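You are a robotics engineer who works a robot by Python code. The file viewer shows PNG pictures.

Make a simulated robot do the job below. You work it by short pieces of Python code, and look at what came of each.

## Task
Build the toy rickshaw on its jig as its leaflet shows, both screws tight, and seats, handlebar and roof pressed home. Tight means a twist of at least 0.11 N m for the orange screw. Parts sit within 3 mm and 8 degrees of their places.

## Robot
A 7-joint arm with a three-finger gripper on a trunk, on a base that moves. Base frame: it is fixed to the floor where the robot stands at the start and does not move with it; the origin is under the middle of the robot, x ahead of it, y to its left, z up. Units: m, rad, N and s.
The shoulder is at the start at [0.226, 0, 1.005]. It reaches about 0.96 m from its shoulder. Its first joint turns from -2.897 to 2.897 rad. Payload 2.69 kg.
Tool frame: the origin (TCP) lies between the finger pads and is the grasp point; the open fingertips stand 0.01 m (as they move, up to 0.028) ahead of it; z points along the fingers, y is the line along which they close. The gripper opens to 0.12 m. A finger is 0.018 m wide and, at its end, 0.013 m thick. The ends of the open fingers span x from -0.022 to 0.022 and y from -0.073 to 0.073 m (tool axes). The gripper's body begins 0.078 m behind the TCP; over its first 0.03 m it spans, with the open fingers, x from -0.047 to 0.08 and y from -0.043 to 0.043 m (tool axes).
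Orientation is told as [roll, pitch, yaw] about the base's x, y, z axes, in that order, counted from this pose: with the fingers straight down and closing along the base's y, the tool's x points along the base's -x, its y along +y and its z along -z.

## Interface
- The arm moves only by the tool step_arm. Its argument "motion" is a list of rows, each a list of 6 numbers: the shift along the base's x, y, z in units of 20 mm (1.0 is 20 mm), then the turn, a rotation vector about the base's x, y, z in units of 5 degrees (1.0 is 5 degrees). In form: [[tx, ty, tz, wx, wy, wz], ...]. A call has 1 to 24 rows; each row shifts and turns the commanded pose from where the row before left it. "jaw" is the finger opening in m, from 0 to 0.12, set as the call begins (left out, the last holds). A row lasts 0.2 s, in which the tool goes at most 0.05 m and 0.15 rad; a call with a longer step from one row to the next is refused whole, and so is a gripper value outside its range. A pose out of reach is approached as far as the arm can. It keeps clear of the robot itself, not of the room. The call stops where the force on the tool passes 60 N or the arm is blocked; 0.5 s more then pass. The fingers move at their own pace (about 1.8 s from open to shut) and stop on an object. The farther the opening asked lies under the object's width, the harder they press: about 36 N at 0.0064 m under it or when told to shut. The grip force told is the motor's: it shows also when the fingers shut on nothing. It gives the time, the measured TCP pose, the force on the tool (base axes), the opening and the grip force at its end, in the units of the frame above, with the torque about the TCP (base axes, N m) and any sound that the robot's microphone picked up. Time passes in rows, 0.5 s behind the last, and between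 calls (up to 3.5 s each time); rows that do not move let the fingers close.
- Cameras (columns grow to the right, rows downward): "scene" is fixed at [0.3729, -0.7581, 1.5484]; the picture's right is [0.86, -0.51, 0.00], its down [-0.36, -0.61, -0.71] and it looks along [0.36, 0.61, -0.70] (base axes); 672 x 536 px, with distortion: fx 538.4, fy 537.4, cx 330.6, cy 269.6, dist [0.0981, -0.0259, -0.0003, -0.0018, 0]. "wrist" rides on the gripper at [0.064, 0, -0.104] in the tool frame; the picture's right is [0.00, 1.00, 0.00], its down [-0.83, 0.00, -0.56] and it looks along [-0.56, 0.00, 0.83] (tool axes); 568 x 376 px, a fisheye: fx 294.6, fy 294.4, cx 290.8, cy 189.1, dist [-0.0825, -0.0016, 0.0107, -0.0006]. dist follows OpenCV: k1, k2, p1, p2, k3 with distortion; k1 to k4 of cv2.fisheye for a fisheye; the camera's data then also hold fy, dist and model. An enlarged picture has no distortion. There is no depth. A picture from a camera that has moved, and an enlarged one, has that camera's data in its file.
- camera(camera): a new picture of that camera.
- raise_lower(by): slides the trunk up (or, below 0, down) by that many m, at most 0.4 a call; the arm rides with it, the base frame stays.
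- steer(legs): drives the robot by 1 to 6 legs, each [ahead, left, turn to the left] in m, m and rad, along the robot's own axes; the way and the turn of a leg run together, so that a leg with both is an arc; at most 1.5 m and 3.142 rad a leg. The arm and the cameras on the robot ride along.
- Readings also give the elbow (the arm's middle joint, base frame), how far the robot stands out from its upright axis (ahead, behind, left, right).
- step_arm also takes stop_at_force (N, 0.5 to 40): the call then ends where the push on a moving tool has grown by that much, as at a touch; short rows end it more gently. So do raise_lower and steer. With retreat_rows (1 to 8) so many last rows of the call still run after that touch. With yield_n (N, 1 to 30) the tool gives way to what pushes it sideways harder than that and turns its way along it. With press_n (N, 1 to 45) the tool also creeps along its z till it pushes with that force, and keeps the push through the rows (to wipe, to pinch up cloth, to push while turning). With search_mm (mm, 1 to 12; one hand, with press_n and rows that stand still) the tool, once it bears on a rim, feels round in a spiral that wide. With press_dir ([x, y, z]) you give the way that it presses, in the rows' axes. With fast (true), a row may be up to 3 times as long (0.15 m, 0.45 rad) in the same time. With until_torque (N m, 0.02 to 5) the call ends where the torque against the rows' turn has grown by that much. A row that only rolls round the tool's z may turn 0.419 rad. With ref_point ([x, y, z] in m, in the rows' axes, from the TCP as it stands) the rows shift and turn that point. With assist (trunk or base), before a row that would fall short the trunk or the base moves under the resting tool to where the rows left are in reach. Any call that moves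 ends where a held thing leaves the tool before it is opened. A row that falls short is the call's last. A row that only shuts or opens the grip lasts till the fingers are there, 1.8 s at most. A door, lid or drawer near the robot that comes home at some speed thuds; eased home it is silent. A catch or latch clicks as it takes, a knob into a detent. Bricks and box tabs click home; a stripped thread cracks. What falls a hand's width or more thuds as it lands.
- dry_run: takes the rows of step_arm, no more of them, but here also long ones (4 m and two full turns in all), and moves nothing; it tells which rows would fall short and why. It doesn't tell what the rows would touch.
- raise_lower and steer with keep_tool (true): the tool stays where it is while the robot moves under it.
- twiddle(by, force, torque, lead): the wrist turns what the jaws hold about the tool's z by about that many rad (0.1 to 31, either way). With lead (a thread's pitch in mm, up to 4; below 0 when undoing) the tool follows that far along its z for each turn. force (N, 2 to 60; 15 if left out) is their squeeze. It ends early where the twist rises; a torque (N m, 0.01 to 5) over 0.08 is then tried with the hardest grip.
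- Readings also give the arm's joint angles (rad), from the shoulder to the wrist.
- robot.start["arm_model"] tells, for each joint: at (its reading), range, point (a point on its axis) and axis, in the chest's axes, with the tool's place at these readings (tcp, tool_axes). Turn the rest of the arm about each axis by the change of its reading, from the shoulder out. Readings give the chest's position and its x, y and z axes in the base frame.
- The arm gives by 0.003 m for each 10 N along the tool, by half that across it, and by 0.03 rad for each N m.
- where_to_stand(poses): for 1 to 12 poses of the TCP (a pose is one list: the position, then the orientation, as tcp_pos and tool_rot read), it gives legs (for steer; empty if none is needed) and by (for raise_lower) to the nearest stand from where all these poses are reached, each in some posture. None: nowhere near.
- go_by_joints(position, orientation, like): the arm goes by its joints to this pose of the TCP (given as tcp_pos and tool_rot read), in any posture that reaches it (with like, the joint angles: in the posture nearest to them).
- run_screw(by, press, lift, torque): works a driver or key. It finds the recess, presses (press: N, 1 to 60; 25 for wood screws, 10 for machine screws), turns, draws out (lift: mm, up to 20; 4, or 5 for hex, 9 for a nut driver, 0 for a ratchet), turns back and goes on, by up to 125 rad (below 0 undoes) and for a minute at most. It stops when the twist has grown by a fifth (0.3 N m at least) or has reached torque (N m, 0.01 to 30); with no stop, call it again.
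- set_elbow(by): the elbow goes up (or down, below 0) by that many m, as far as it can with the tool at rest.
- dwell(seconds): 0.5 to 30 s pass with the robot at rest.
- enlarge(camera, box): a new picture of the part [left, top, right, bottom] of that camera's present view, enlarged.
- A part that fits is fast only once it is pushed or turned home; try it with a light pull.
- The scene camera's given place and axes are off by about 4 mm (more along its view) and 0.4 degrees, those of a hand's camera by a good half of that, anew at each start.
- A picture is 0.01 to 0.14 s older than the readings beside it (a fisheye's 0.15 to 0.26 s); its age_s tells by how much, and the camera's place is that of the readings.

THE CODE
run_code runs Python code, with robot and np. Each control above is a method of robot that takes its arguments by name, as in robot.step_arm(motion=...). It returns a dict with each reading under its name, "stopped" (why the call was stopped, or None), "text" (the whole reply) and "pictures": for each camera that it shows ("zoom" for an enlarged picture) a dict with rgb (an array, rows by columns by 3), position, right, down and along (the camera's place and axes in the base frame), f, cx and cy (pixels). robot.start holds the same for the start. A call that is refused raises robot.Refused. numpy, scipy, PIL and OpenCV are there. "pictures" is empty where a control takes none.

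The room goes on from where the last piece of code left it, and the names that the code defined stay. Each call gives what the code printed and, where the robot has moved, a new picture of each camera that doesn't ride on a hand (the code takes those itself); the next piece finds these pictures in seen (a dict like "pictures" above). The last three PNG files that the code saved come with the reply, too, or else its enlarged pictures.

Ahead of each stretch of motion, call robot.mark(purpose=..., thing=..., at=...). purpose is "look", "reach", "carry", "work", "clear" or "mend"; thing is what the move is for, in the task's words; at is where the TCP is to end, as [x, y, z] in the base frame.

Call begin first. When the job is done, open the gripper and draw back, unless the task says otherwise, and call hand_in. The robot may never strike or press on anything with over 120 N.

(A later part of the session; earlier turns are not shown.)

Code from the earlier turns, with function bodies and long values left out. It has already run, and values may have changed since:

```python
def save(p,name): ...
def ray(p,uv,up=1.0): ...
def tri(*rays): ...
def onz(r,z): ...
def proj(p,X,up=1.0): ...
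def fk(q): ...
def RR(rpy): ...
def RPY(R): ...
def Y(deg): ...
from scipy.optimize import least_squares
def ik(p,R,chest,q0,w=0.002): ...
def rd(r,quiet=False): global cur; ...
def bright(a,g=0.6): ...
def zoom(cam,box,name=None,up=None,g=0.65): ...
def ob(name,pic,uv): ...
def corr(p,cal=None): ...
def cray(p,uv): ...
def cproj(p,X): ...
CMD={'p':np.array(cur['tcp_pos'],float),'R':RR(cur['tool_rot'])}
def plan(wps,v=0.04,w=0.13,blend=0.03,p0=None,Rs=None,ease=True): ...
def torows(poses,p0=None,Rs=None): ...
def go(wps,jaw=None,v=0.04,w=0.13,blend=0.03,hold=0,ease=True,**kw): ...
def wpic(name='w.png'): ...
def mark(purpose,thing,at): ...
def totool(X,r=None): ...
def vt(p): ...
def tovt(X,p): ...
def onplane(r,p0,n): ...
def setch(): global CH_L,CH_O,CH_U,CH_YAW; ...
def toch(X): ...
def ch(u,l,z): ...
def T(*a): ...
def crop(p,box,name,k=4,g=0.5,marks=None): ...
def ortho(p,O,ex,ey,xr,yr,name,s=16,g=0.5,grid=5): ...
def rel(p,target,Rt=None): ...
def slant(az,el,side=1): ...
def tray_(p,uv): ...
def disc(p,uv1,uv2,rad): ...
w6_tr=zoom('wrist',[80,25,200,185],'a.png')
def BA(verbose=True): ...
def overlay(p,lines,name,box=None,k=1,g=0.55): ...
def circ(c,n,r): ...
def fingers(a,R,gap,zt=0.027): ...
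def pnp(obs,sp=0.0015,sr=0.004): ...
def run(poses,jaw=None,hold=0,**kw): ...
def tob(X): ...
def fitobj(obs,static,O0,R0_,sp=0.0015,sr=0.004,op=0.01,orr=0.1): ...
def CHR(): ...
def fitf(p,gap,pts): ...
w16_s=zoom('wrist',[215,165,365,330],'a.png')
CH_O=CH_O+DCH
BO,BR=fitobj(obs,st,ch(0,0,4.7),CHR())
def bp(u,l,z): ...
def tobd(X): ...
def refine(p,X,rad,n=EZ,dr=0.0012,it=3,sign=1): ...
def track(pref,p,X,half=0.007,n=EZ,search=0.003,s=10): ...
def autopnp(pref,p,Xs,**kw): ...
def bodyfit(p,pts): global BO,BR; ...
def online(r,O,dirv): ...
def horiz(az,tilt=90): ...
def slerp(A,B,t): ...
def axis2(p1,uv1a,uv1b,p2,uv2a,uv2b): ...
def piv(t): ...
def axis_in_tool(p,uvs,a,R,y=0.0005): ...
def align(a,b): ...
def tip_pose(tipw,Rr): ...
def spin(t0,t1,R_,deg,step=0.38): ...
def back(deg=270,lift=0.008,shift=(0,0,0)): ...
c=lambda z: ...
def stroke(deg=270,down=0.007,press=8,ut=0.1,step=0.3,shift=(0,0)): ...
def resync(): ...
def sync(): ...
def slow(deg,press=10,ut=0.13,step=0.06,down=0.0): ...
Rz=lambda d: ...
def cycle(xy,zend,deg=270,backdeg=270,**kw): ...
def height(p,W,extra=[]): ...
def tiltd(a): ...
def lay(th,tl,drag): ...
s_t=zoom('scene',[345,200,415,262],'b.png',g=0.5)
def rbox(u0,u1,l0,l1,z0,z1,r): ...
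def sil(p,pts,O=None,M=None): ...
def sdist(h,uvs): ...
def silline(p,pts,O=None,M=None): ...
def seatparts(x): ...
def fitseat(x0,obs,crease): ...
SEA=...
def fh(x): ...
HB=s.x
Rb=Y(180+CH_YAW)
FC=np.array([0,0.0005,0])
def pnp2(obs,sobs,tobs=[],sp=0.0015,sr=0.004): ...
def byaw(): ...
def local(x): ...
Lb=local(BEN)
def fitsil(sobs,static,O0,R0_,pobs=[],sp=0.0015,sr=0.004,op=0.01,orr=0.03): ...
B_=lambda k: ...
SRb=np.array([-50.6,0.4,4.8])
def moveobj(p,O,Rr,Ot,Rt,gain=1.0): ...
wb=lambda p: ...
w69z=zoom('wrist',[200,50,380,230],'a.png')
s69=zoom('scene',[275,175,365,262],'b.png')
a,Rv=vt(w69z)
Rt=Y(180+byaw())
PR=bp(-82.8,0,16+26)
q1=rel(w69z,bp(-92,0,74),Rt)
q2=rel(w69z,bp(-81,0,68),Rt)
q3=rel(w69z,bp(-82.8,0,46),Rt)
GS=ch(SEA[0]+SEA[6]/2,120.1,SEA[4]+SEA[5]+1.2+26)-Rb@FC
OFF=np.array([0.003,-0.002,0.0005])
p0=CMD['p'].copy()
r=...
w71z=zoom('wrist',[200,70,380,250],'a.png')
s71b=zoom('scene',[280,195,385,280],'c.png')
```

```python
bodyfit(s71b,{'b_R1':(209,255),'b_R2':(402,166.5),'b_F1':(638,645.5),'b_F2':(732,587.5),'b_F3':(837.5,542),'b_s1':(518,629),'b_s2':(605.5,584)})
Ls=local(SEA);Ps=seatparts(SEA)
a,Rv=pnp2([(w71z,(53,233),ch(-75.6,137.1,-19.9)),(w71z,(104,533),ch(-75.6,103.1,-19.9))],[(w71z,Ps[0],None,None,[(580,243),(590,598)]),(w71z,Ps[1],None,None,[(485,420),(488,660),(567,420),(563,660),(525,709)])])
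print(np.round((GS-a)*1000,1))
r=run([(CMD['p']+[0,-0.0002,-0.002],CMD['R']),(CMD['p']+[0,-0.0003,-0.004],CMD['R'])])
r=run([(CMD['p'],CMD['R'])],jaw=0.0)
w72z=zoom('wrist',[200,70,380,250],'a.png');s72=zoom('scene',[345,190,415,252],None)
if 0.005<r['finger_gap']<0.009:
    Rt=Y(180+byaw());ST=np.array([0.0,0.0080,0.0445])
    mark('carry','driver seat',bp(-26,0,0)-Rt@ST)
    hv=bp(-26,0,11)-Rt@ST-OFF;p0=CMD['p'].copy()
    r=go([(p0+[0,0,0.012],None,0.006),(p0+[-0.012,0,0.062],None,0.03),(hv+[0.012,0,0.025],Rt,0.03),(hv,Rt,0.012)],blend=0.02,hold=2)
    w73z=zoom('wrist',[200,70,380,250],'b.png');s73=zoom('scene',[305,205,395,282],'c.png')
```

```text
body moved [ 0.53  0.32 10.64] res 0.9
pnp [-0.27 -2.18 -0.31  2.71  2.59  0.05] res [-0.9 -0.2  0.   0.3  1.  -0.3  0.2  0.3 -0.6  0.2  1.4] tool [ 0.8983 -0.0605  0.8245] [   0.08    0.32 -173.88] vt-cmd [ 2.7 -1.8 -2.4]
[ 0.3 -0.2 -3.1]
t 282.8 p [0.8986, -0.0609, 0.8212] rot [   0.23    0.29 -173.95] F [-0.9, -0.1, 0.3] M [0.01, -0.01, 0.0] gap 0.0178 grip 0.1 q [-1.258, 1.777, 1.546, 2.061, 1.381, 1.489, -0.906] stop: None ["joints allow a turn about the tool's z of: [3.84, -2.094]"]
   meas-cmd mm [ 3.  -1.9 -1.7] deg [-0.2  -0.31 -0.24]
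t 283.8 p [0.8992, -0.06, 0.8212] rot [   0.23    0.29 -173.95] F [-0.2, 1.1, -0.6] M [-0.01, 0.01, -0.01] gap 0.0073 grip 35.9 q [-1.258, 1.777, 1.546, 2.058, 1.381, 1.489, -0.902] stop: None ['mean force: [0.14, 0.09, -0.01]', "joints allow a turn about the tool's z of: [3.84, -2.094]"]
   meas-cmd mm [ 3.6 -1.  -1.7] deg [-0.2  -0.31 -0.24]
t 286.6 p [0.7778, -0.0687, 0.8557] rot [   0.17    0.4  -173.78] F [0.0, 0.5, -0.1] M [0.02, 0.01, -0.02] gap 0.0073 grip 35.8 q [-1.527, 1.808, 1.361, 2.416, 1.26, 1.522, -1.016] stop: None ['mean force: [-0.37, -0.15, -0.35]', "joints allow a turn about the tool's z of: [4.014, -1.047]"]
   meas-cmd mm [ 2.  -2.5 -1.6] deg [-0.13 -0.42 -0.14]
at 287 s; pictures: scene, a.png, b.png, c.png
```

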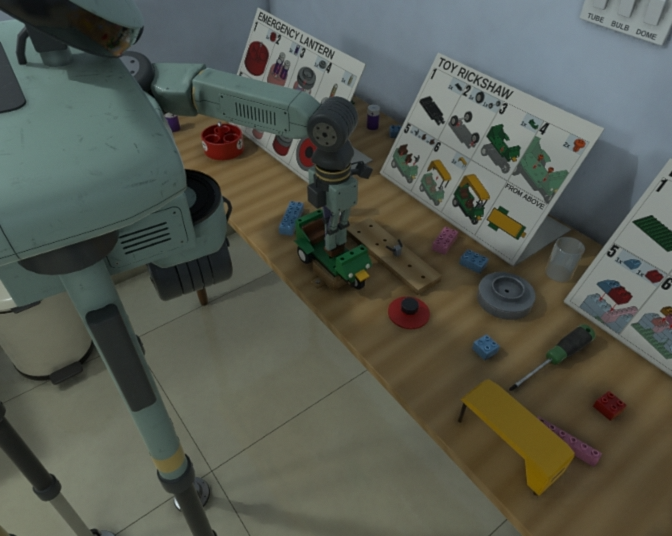

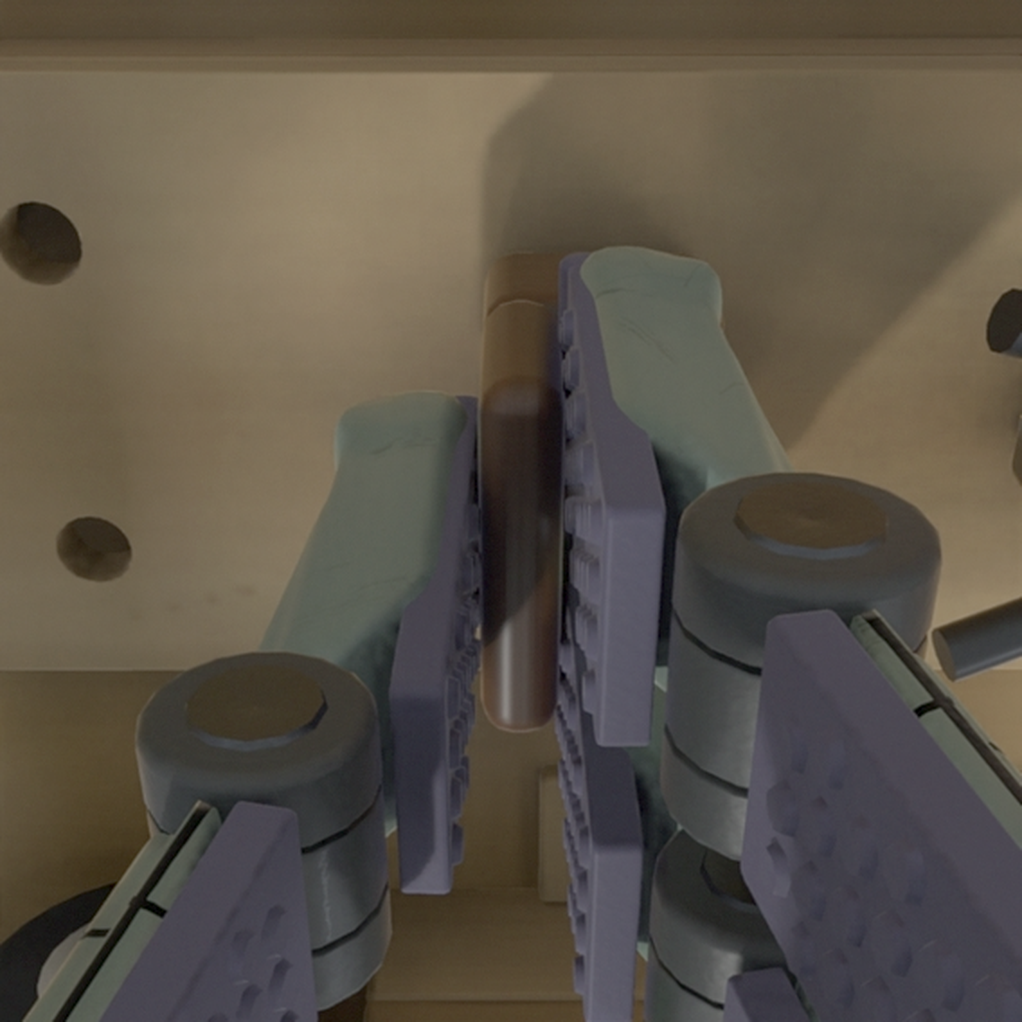

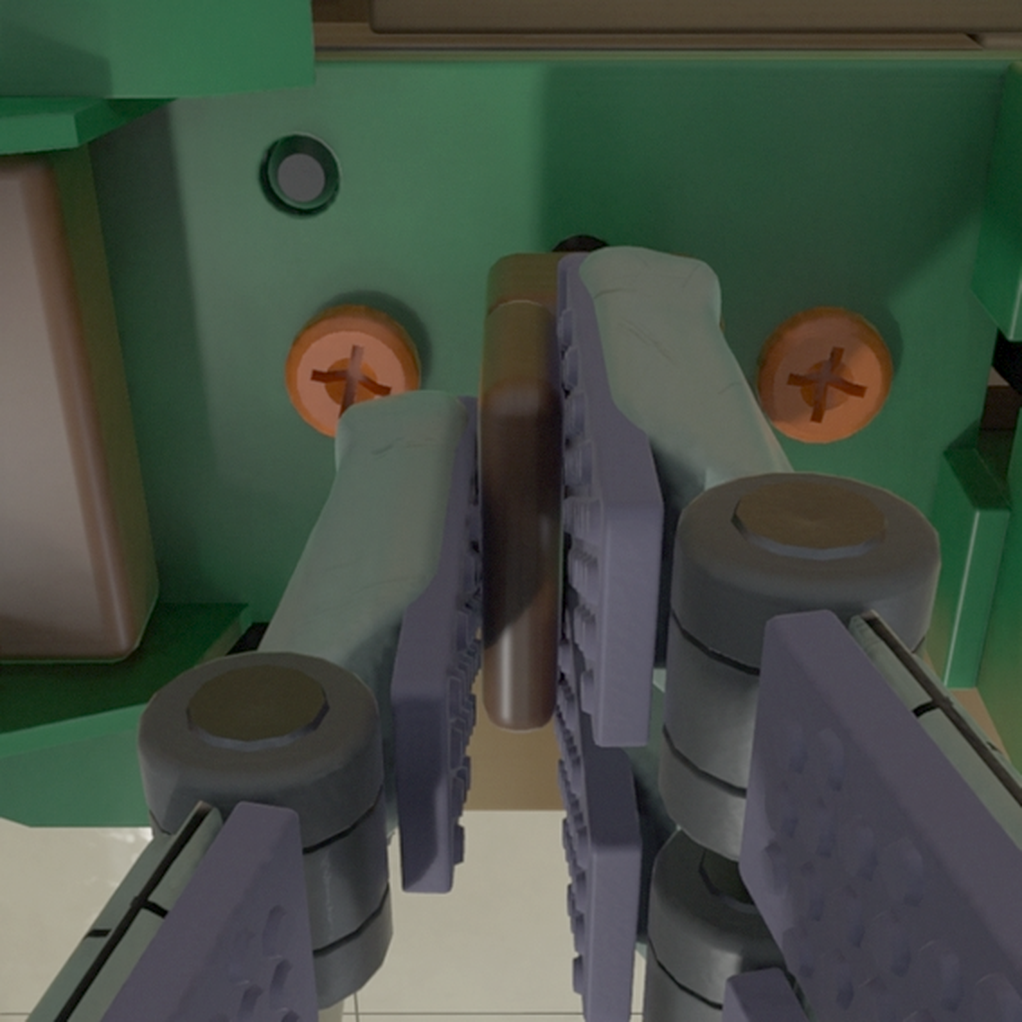

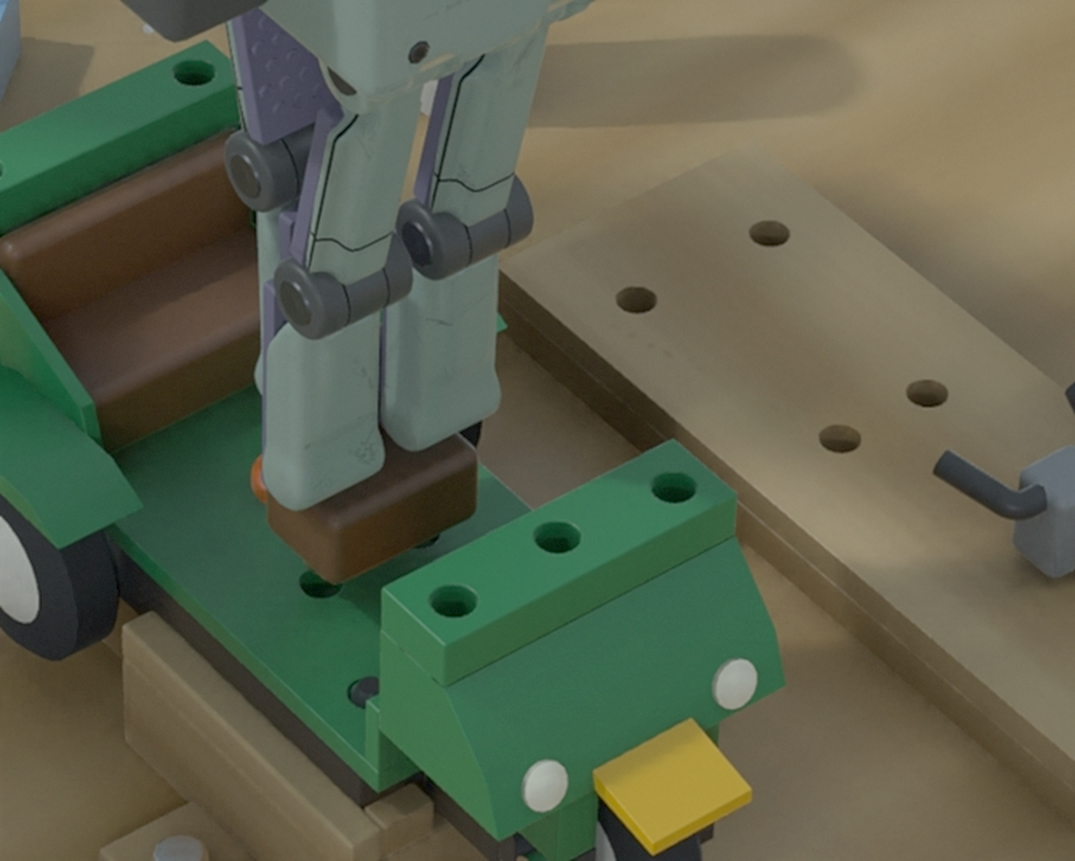

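```python
print([toch(onz(cray(s73,uv),0.7772)) for uv in [(839.5,438.5),(927,393.5)]], 'seat centre',SEA[0]+SEA[1]/2)
SFb=np.array([0.2,0.1,4.8])
ws=lambda p:[(p,Ls[0],[(530,254),(487,290)]),(p,Ls[1],[(480,430),(483,690),(559,430),(556,690),(520,730)])]
Os,Rs=fitsil(ws(w73z)+[(s73,Ls[0],[(269,515),(300,557),(370,570),(450,528),(477,480)])],[(w73z,(301,173),B_('b_pR')),(w73z,(351,382),bp(*SRb)),(w73z,(827,386),bp(*SFb))],bp(-26,0,9),BR,orr=0.012)
a,Rv=vt(w73z);print('tool',a,tobd(a),np.rad2deg(RPY(Rv)),'seat in tool',(Os-a)@Rv*1000)
```

```text
[array([-20.4, 109. , -19.9]), array([-20.3, 131. , -19.9])] seat centre -20.425894260930896
stop [ 1.2  -1.29  0.48  1.48  0.38  4.35] res [-0.1  0.1 -2.8 -1.1 -2.8 -1.5  0.4 -1.1  0.2  0.2 -0.1  0.3 -0.5  0.2  0.5  0.5 -0.3 -0.2]
obj [ 0.7795 -0.0774  0.8116] body [-24.8  -0.3   9.3] rot(u,l,z) deg [ 0.47 -0.57  0.13] sd [0.1 0.1 0.2 5.9 9.2 5. ]
tool [ 0.7781 -0.0695  0.8549] [-32.9  -0.9  52.6] [   0.1444    0.3478 -173.756 ] seat in tool [ 0.2849  7.8588 43.2655]
at 287 s; pictures: none, as the robot has not moved
```

```python
m1=moveobj(w73z,Os,Rs,bp(-26,0,7),BR,0.4);m2=moveobj(w73z,Os,Rs,bp(-26,0,1.0),BR,0.4)
r=go([m1,m2],v=0.002,blend=0.0005,ease=False,stop_at_force=5,hold=1)
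print(r['text'])
w74z=zoom('wrist',[200,70,380,250],'b.png');s74=zoom('scene',[305,205,395,282],'c.png')
a,Rv=autopnp(w73z,w74z,[B_('b_pR'),bp(*SRb)+[0.003,0,0],bp(*SFb),bp(-67,30,22)])
print('seat by tool',tobd(a+Rv@[0.0003,0.00786,0.04327]))
```

```text
t 288.1 p [0.7791, -0.0677, 0.8465] rot [   0.     -0.11 -173.95] F [0.2, -0.4, 1.0] M [0.03, -0.01, -0.01] gap 0.0073 grip 35.9 q [-1.52, 1.805, 1.389, 2.414, 1.281, 1.517, -1.016] stop: None ["joints allow a turn about the tool's z of: [4.014, -1.222]"]
   meas-cmd mm [ 2.9 -2.5 -2.5] deg [-0.22 -0.1  -0.26]
t: 288.1
tcp_pos: [0.7791, -0.0677, 0.8465]
tool_rot: [0.0, -0.002, -3.036]
force: [0.2, -0.4, 1.0]
moment: [0.03, -0.01, -0.01]
finger_gap: 0.0073
grip_force: 35.9
joint angles: [-1.52, 1.805, 1.389, 2.414, 1.281, 1.517, -1.016]
elbow: [0.534, 0.1943, 1.0945]
joints allow a turn about the tool's z of: [4.014, -1.222]
trunk travel left (down, up): [-0.58, 0.033]
robot x, y, heading: [0.2537, -0.1489, -0.004]
stands out: [0.614, 0.306, 0.42, 0.306]
chest position: [0.3784, -0.1513, 1.0033]
chest axes: [[1.0, -0.0018, 0.0], [0.0018, 1.0, 0.0], [0.0, 0.0, 1.0]]
[307.4 196.5] 0.98; [360.5 384.7] 0.67; [852.8 416.8] 0.88; [120.8 160.6] 0.95; 
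pnp [ 0.21 -1.24  0.58 -0.41 -0.67  4.36] res [0.4 0.8 0.4 0.3] tool [ 0.7785 -0.0681  0.8477] [  -0.01    0.04 -173.73] vt-cmd [ 2.4 -2.9 -1.3]
seat by tool [-26.3   0.1   2.1]
at 288 s; pictures: scene, b.png, c.png
```

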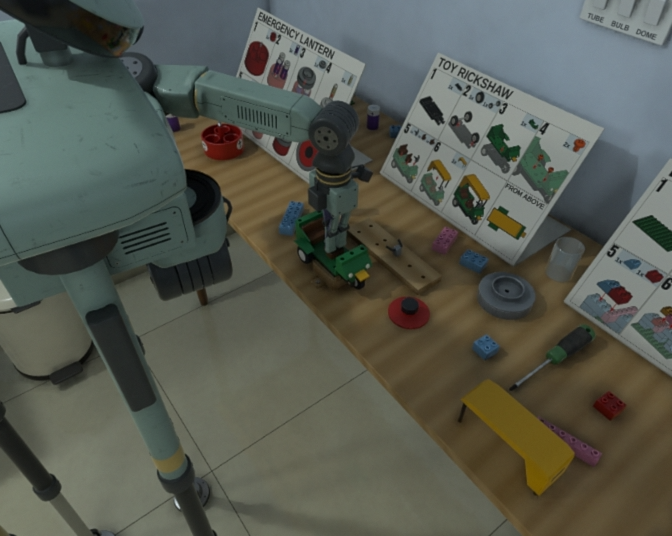

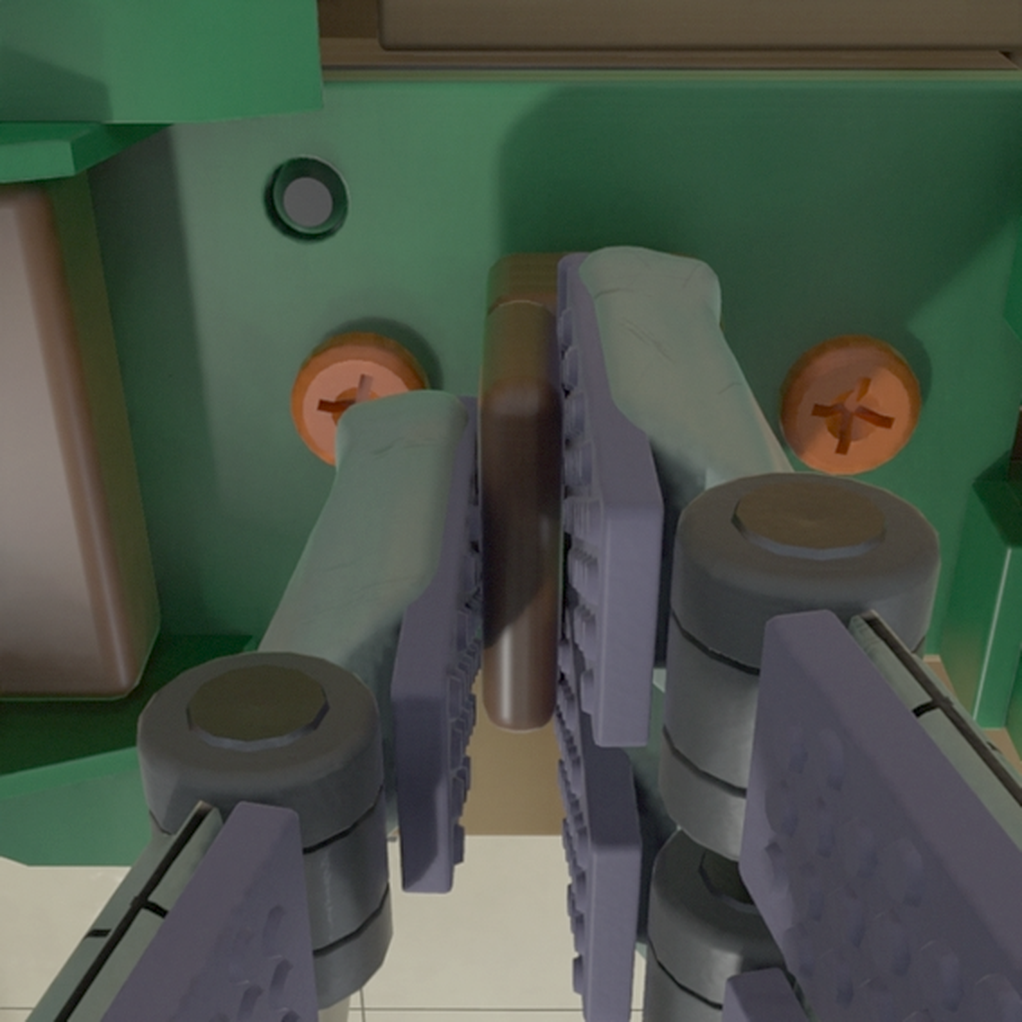

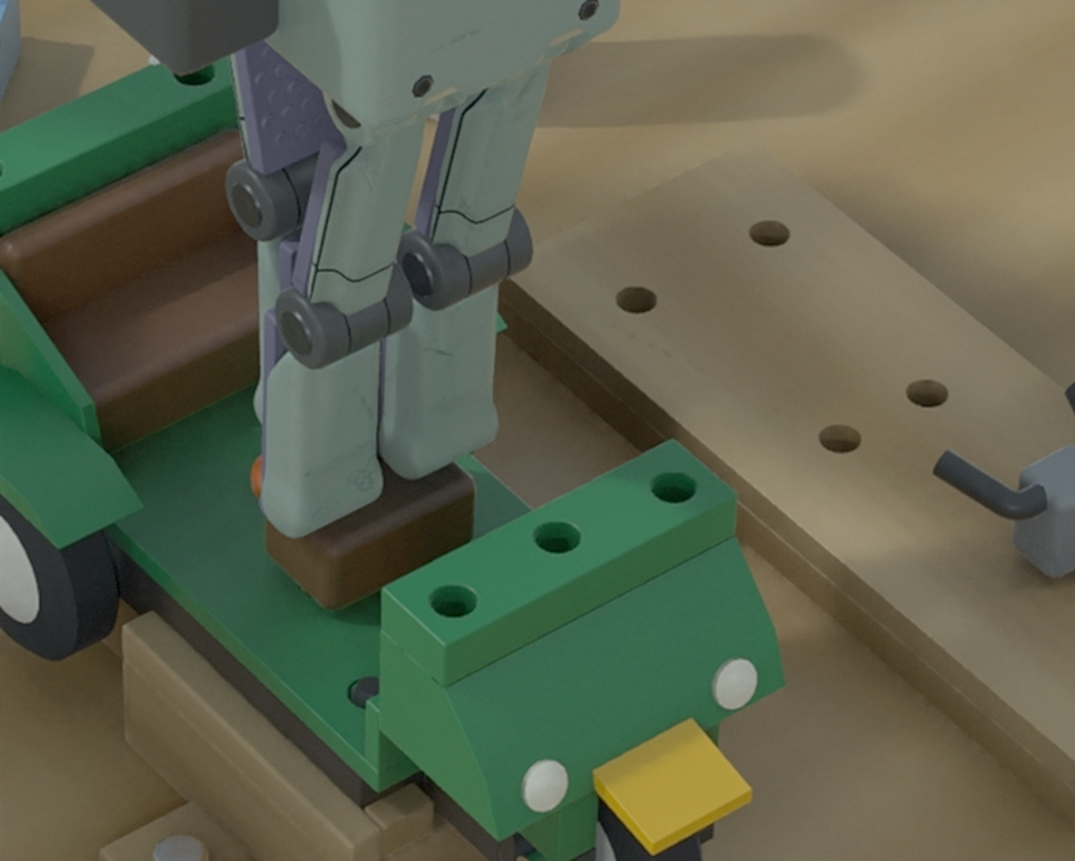

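```python
mark('work','driver seat',a-[0,0,0.0015])
zfree=CMD['p'][2];off_z=cur['tcp_pos'][2]-CMD['p'][2]
r=run([(CMD['p']-[0,0,0.002],CMD['R'])],hold=5,press_n=25)
s75=zoom('scene',[305,205,395,282],'a.png')
print(zfree,off_z)
```

```text
t 289.4 p [0.7786, -0.0679, 0.8454] rot [   0.11    0.23 -173.95] F [-4.0, -1.3, 25.1] M [-0.1, -0.03, 0.0] gap 0.0073 grip 36.2 q [-1.522, 1.801, 1.393, 2.417, 1.288, 1.51, -1.016] stop: None ['mean force: [-3.18, -1.17, 23.61]', "joints allow a turn about the tool's z of: [4.014, -1.396]", 'heard: snap']
   meas-cmd mm [ 2.4 -2.7 -1.6] deg [-0.29 -0.45 -0.26]
0.8490454108849665 -0.0025454108849665147
at 289 s; pictures: scene, a.png
```

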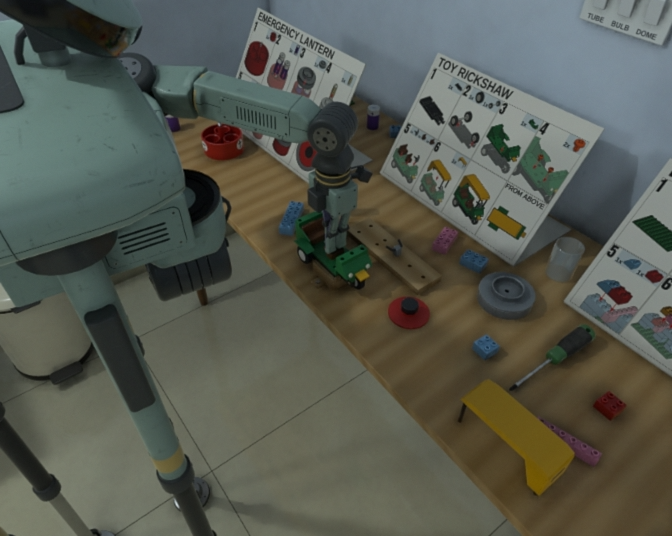

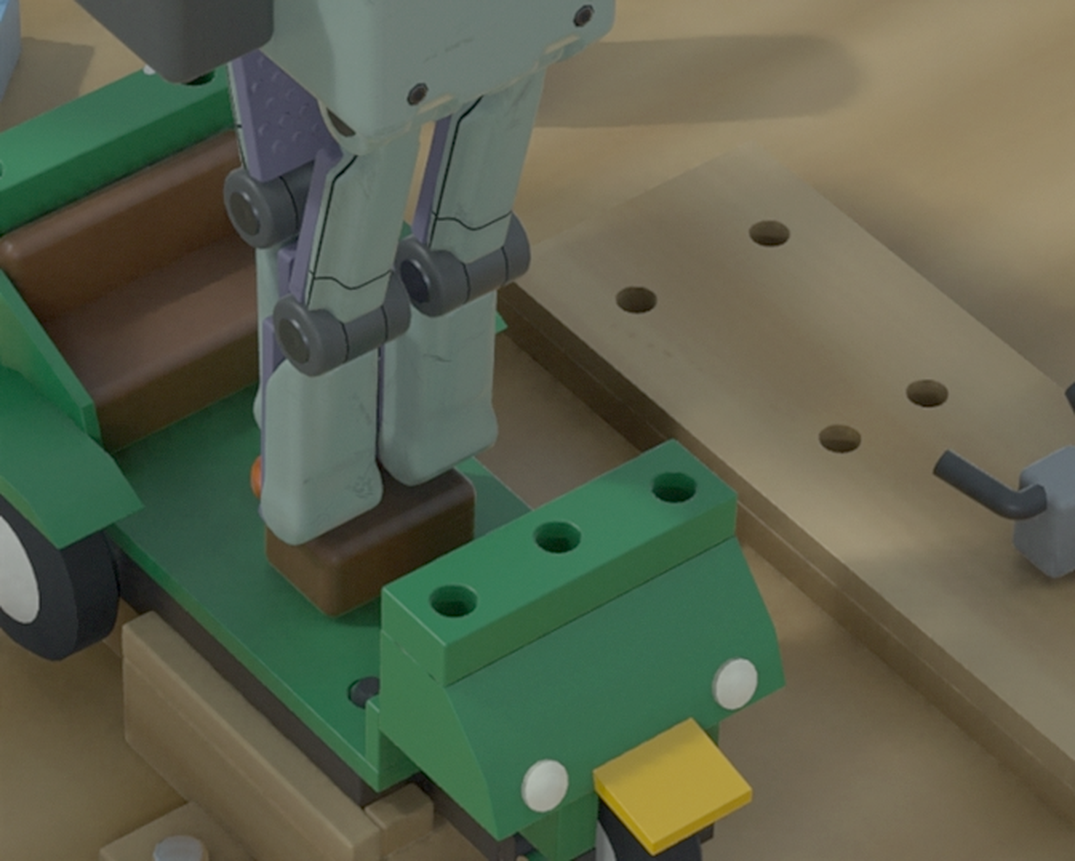

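```python
CMD['p'][2]=cur['tcp_pos'][2]-0.0113
p0=CMD['p'].copy()
r=run([(p0+[0,0,0.007],CMD['R']),(p0+[0,0,0.0118],CMD['R'])],hold=2)
s76=zoom('scene',[305,205,395,282],'a.png')
```

```text
t 290.5 p [0.7785, -0.0663, 0.8477] rot [   0.11   -0.11 -173.78] F [-0.5, -0.9, -2.9] M [-0.11, 0.05, 0.04] gap 0.0073 grip 35.8 q [-1.522, 1.805, 1.388, 2.414, 1.278, 1.515, -1.016] stop: None ['mean force: [-0.4, -1.69, -3.33]', "joints allow a turn about the tool's z of: [4.014, -1.222]"]
   meas-cmd mm [ 2.3 -1.1  1.8] deg [-0.33 -0.11 -0.08]
at 291 s; pictures: scene, a.png
```

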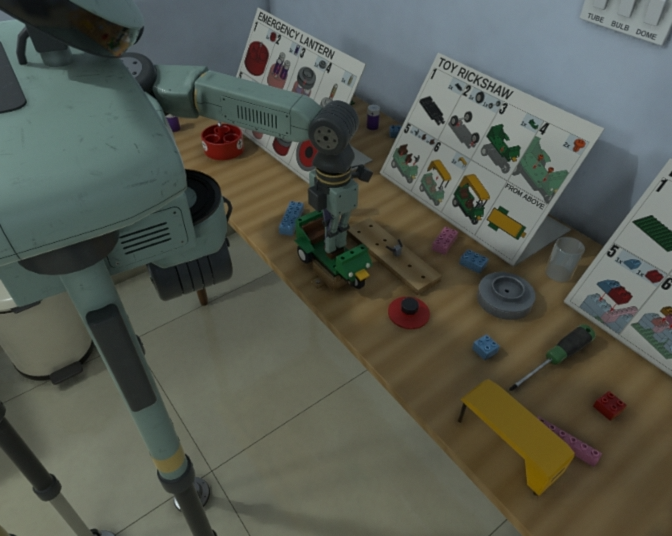

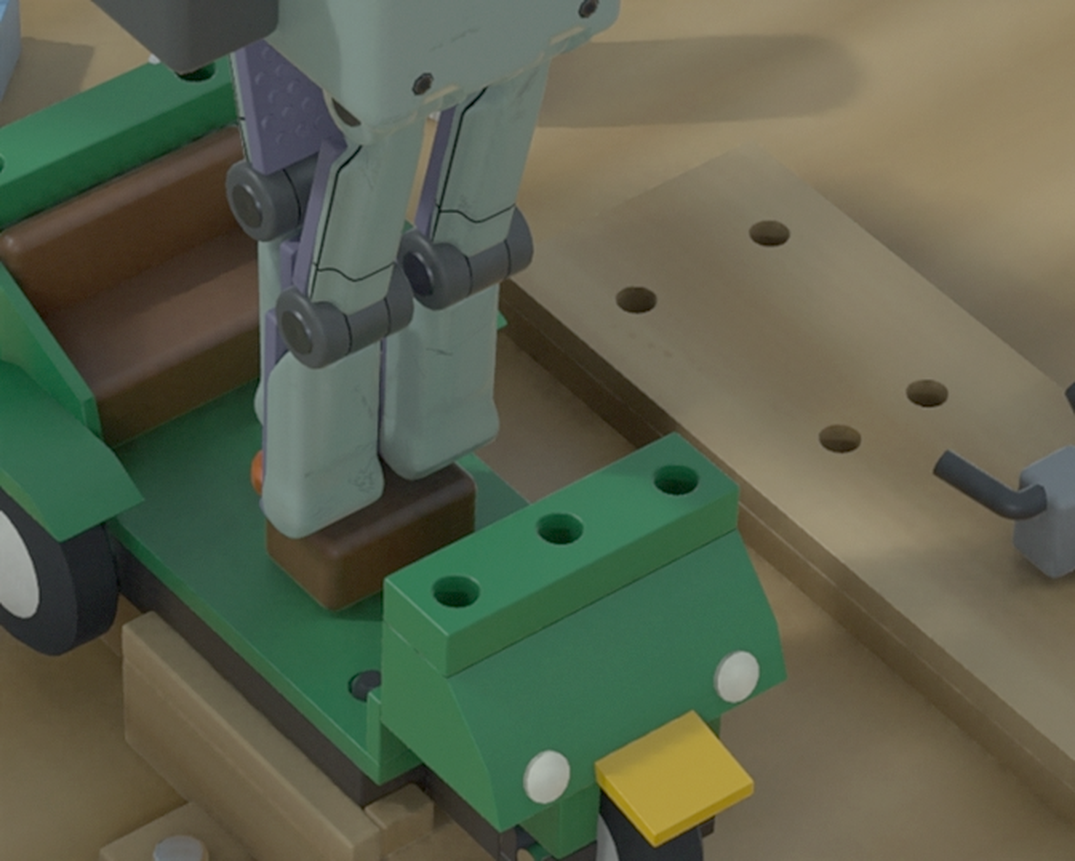

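```python
r=run([(CMD['p']+[0,-0.0005,-0.0026],CMD['R'])])
CMD['p'][2]+=0.0018
GH=ch(HB[0],HB[2],-19.5+5+26)-Rb@FC;print(GH)
p0=CMD['p'].copy()
mark('clear','driver seat',p0+[0,0,0.035])
r=run([(p0,CMD['R'])],jaw=0.023)
mark('reach','handlebar',GH)
r=go([(p0+[0,0,0.040],None,0.02),(np.array([0.86,-0.085,0.885]),Rb,0.035),(GH-OFF+[0,0,0.05],Rb,0.03),(GH-OFF+[0,0,0.025],Rb,0.014)],blend=0.015,hold=2)
w77z=zoom('wrist',[220,70,360,210],'a.png');s77=zoom('scene',[362,205,432,267],'b.png',g=0.5);s77b=zoom('scene',[280,195,385,280],'c.png')
```

```text
t 290.9 p [0.7779, -0.0684, 0.8463] rot [  -0.11    0.23 -173.84] F [-2.1, -0.5, 0.8] M [-0.08, -0.07, 0.01] gap 0.0073 grip 35.6 q [-1.52, 1.805, 1.391, 2.417, 1.286, 1.511, -1.021] stop: None ["joints allow a turn about the tool's z of: [4.014, -1.222]"]
   meas-cmd mm [ 1.7 -2.7  3. ] deg [-0.07 -0.43 -0.14]
[ 0.9049 -0.1178  0.8086]
t 291.7 p [0.7797, -0.067, 0.8471] rot [   0.      0.23 -173.84] F [0.8, 0.7, 2.6] M [-0.03, 0.03, 0.01] gap 0.0229 grip 0.0 q [-1.524, 1.803, 1.391, 2.416, 1.286, 1.511, -1.016] stop: None ['mean force: [-0.78, 0.42, 1.6]', "joints allow a turn about the tool's z of: [4.014, -1.222]"]
   meas-cmd mm [ 3.5 -1.3  2. ] deg [-0.18 -0.44 -0.14]
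t 294.2 p [0.9055, -0.1186, 0.8354] rot [   0.06    0.46 -173.78] F [0.0, -0.3, -0.4] M [0.0, 0.0, 0.04] gap 0.0231 grip 0.0 q [-1.129, 1.829, 1.541, 2.059, 1.333, 1.471, -1.033] stop: None ['mean force: [0.15, -0.19, -0.1]', "joints allow a turn about the tool's z of: [4.014, -2.094]"]
   meas-cmd mm [ 3.6 -2.8  2.3] deg [-0.01 -0.46 -0.06]
at 294 s; pictures: scene, a.png, b.png, c.png
```

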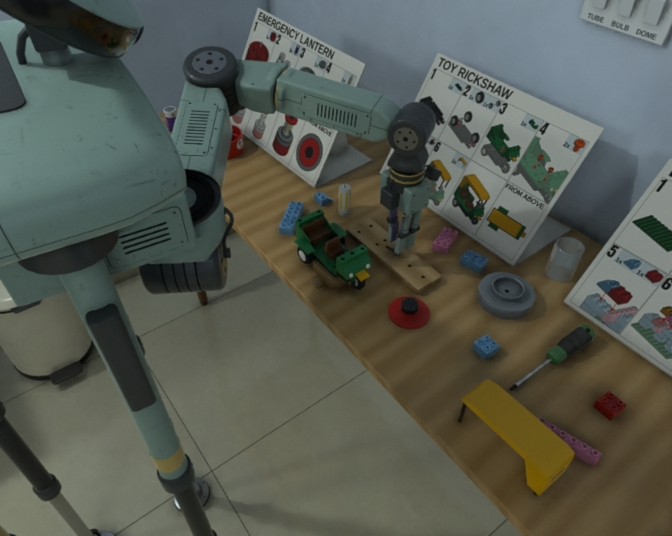

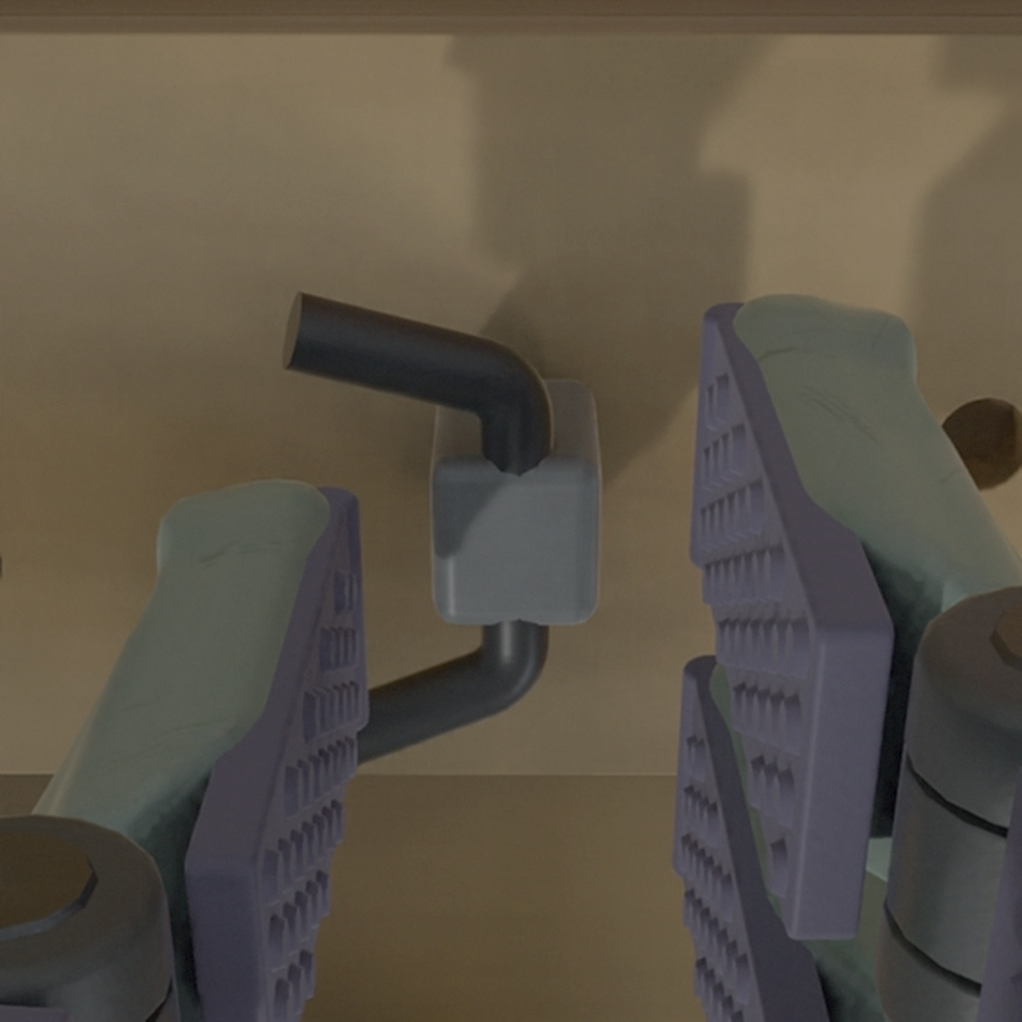

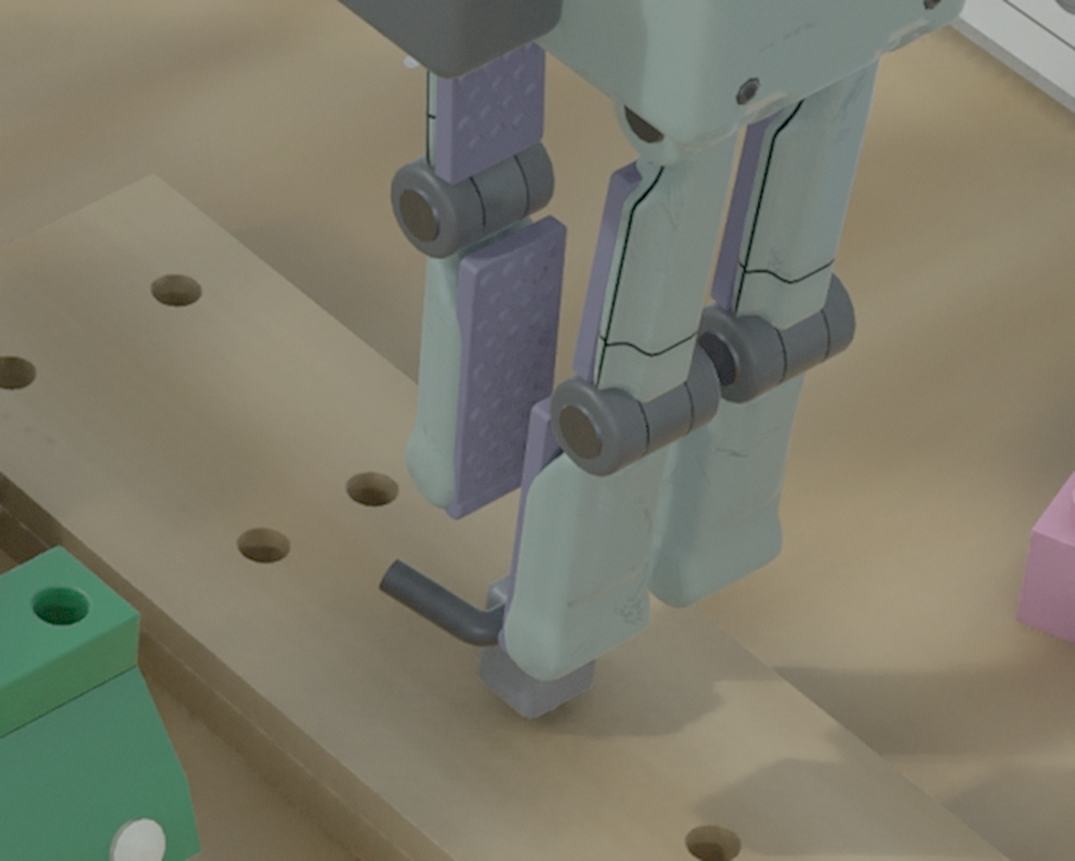

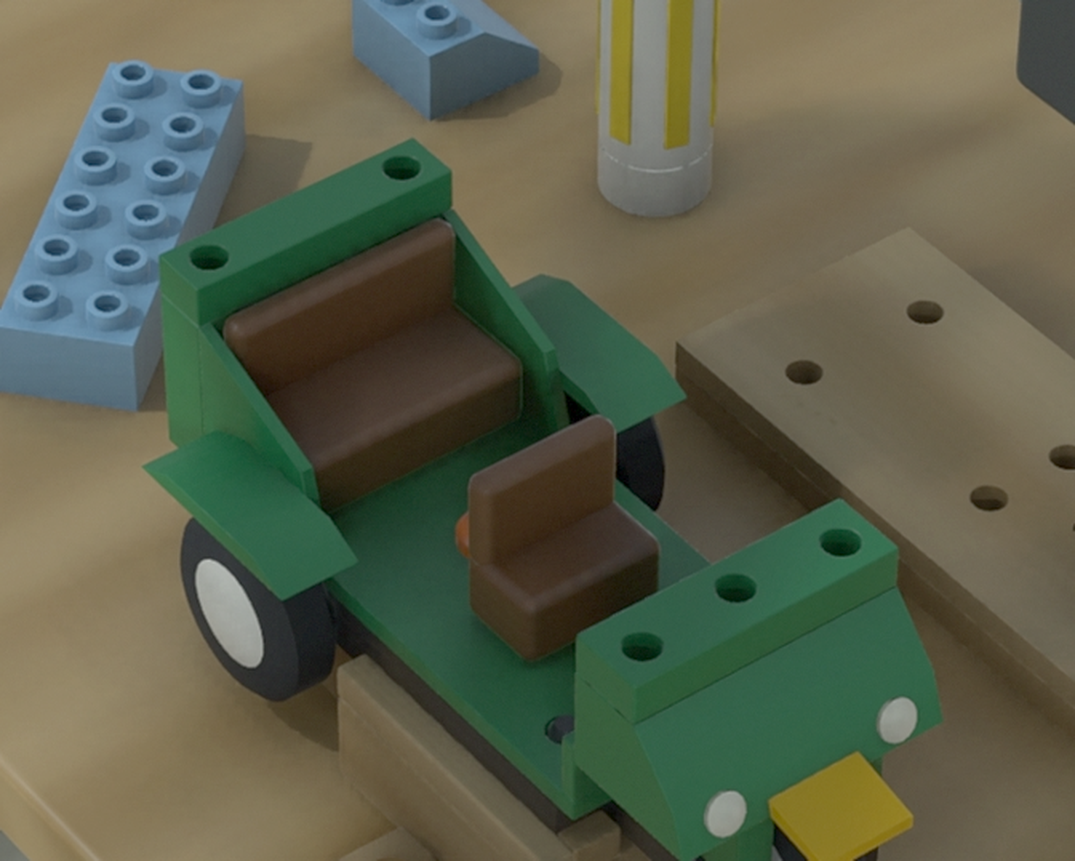

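```python
bodyfit(s77b,{'b_R1':(209,257.5),'b_R2':(401,167.5),'b_F1':(642,647),'b_F2':(735.5,588),'b_F3':(840.5,542.5)})
def fh(x):
    B=rbox(x[0]-x[1]/2,x[0]+x[1]/2,x[2]-x[3]/2,x[2]+x[3]/2,x[4],x[4]+x[5],1.7)
    return np.r_[sdist(sil(s_t,B),[(716,730),(738,768),(797,771),(833,700),(811,641),(753,637)]),sdist(sil(w16_s,B),[(515,59),(450,150),(581,150),(515,242)]),sdist(sil(w6_tr,B),[(645,804),(600,920),(575,826),(690,840)])]
s=least_squares(fh,HB[:6],loss='soft_l1');HB=np.r_[s.x,1.7];print(np.round(HB,2),np.round(s.fun,1))
HBB=rbox(HB[0]-HB[1]/2,HB[0]+HB[1]/2,HB[2]-HB[3]/2,HB[2]+HB[3]/2,HB[4],HB[4]+HB[5],HB[6])
a,Rv=pnp2([],[(w77z,HBB,None,None,[(565,380),(430,500),(433,590),(601,500),(598,590),(570,624),(465,624)])],[(s77,(458,519),(-9,-11.7,25.8))])
print('block top centre in tool',np.round(tovt(ch(HB[0],HB[2],HB[4]+HB[5]),w77z)*1000,1))
for uv in [(352,490),(366,724),(708,308),(692,564),(688,661),(675,870)]:
    print(uv,np.round((onplane(cray(w77z,uv),a+Rv[:,2]*0.0255,Rv[:,2])-a)@Rv*1000,1))
print('bar',[toch(onz(cray(w77z,uv),CH_O[2]+z/1000)) for uv,z in [((294,331),2.6),((440,368),0.5),((440,403),0.5),((440,700),0.5),((440,668),0.5)]])
print(np.round((GH-a)*1000,1))
```

```text
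body moved [ 0.27 -0.51  6.14] res 0.5
[ 29.57  12.6  120.14  13.61 -17.78  19.99   1.7 ] [-1.9  0.1  0.3 -0.2 -1.1  0.   0.2  1.2  2.   0.5  0.2  0.1 -1.2 -1.4]
pnp [ 0.84 -0.11  0.51 -0.17  3.4  -1.33] res [ 1.7  2.9  2.3  3.2  2.4  0.4  0.5 -2.1  1.3] tool [ 0.9048 -0.1186  0.8348] [   0.22    0.26 -173.87] vt-cmd [ 2.9 -2.8  1.7]
block top centre in tool [ 0.1 -0.4 35.5]
(352, 490) [  9.2 -11.7  25.5]
(366, 724) [ -9.5 -11.5  25.5]
(708, 308) [22.1 12.4 25.5]
(692, 564) [ 3.7 12.3 25.5]
(688, 661) [-4.1 12.4 25.5]
(675, 870) [-22.6  12.3  25.5]
bar [array([ 13.7, 137.3,   2.6]), array([ 24. , 133.9,   0.5]), array([ 24. , 131.2,   0.5]), array([ 23.4, 106.3,   0.5]), array([ 23.5, 109.2,   0.5])]
[  0.1   0.8 -26.2]
at 294 s; pictures: none, as the robot has not moved
```

```python
tp,tR=rel(w77z,GH+[0.0002,0,0.0003])
r=go([(tp+[0,0,0.02],tR),(tp,tR)],v=0.005,blend=0.002,ease=False,stop_at_force=3,hold=1)
w78z=zoom('wrist',[220,70,360,210],'a.png');s78=zoom('scene',[362,205,432,267],'b.png',g=0.5)
```

```text
t 295.8 p [0.9039, -0.1188, 0.8084] rot [   0.06    0.34 -173.66] F [-0.8, 0.2, 0.2] M [-0.03, 0.0, 0.05] gap 0.0231 grip 0.0 q [-1.124, 1.799, 1.595, 2.073, 1.384, 1.435, -1.044] stop: None ["joints allow a turn about the tool's z of: [4.014, -2.094]"]
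   meas-cmd mm [ 1.6 -3.8  1.1] deg [-0.02 -0.35  0.05]
at 296 s; pictures: scene, a.png, b.png
```

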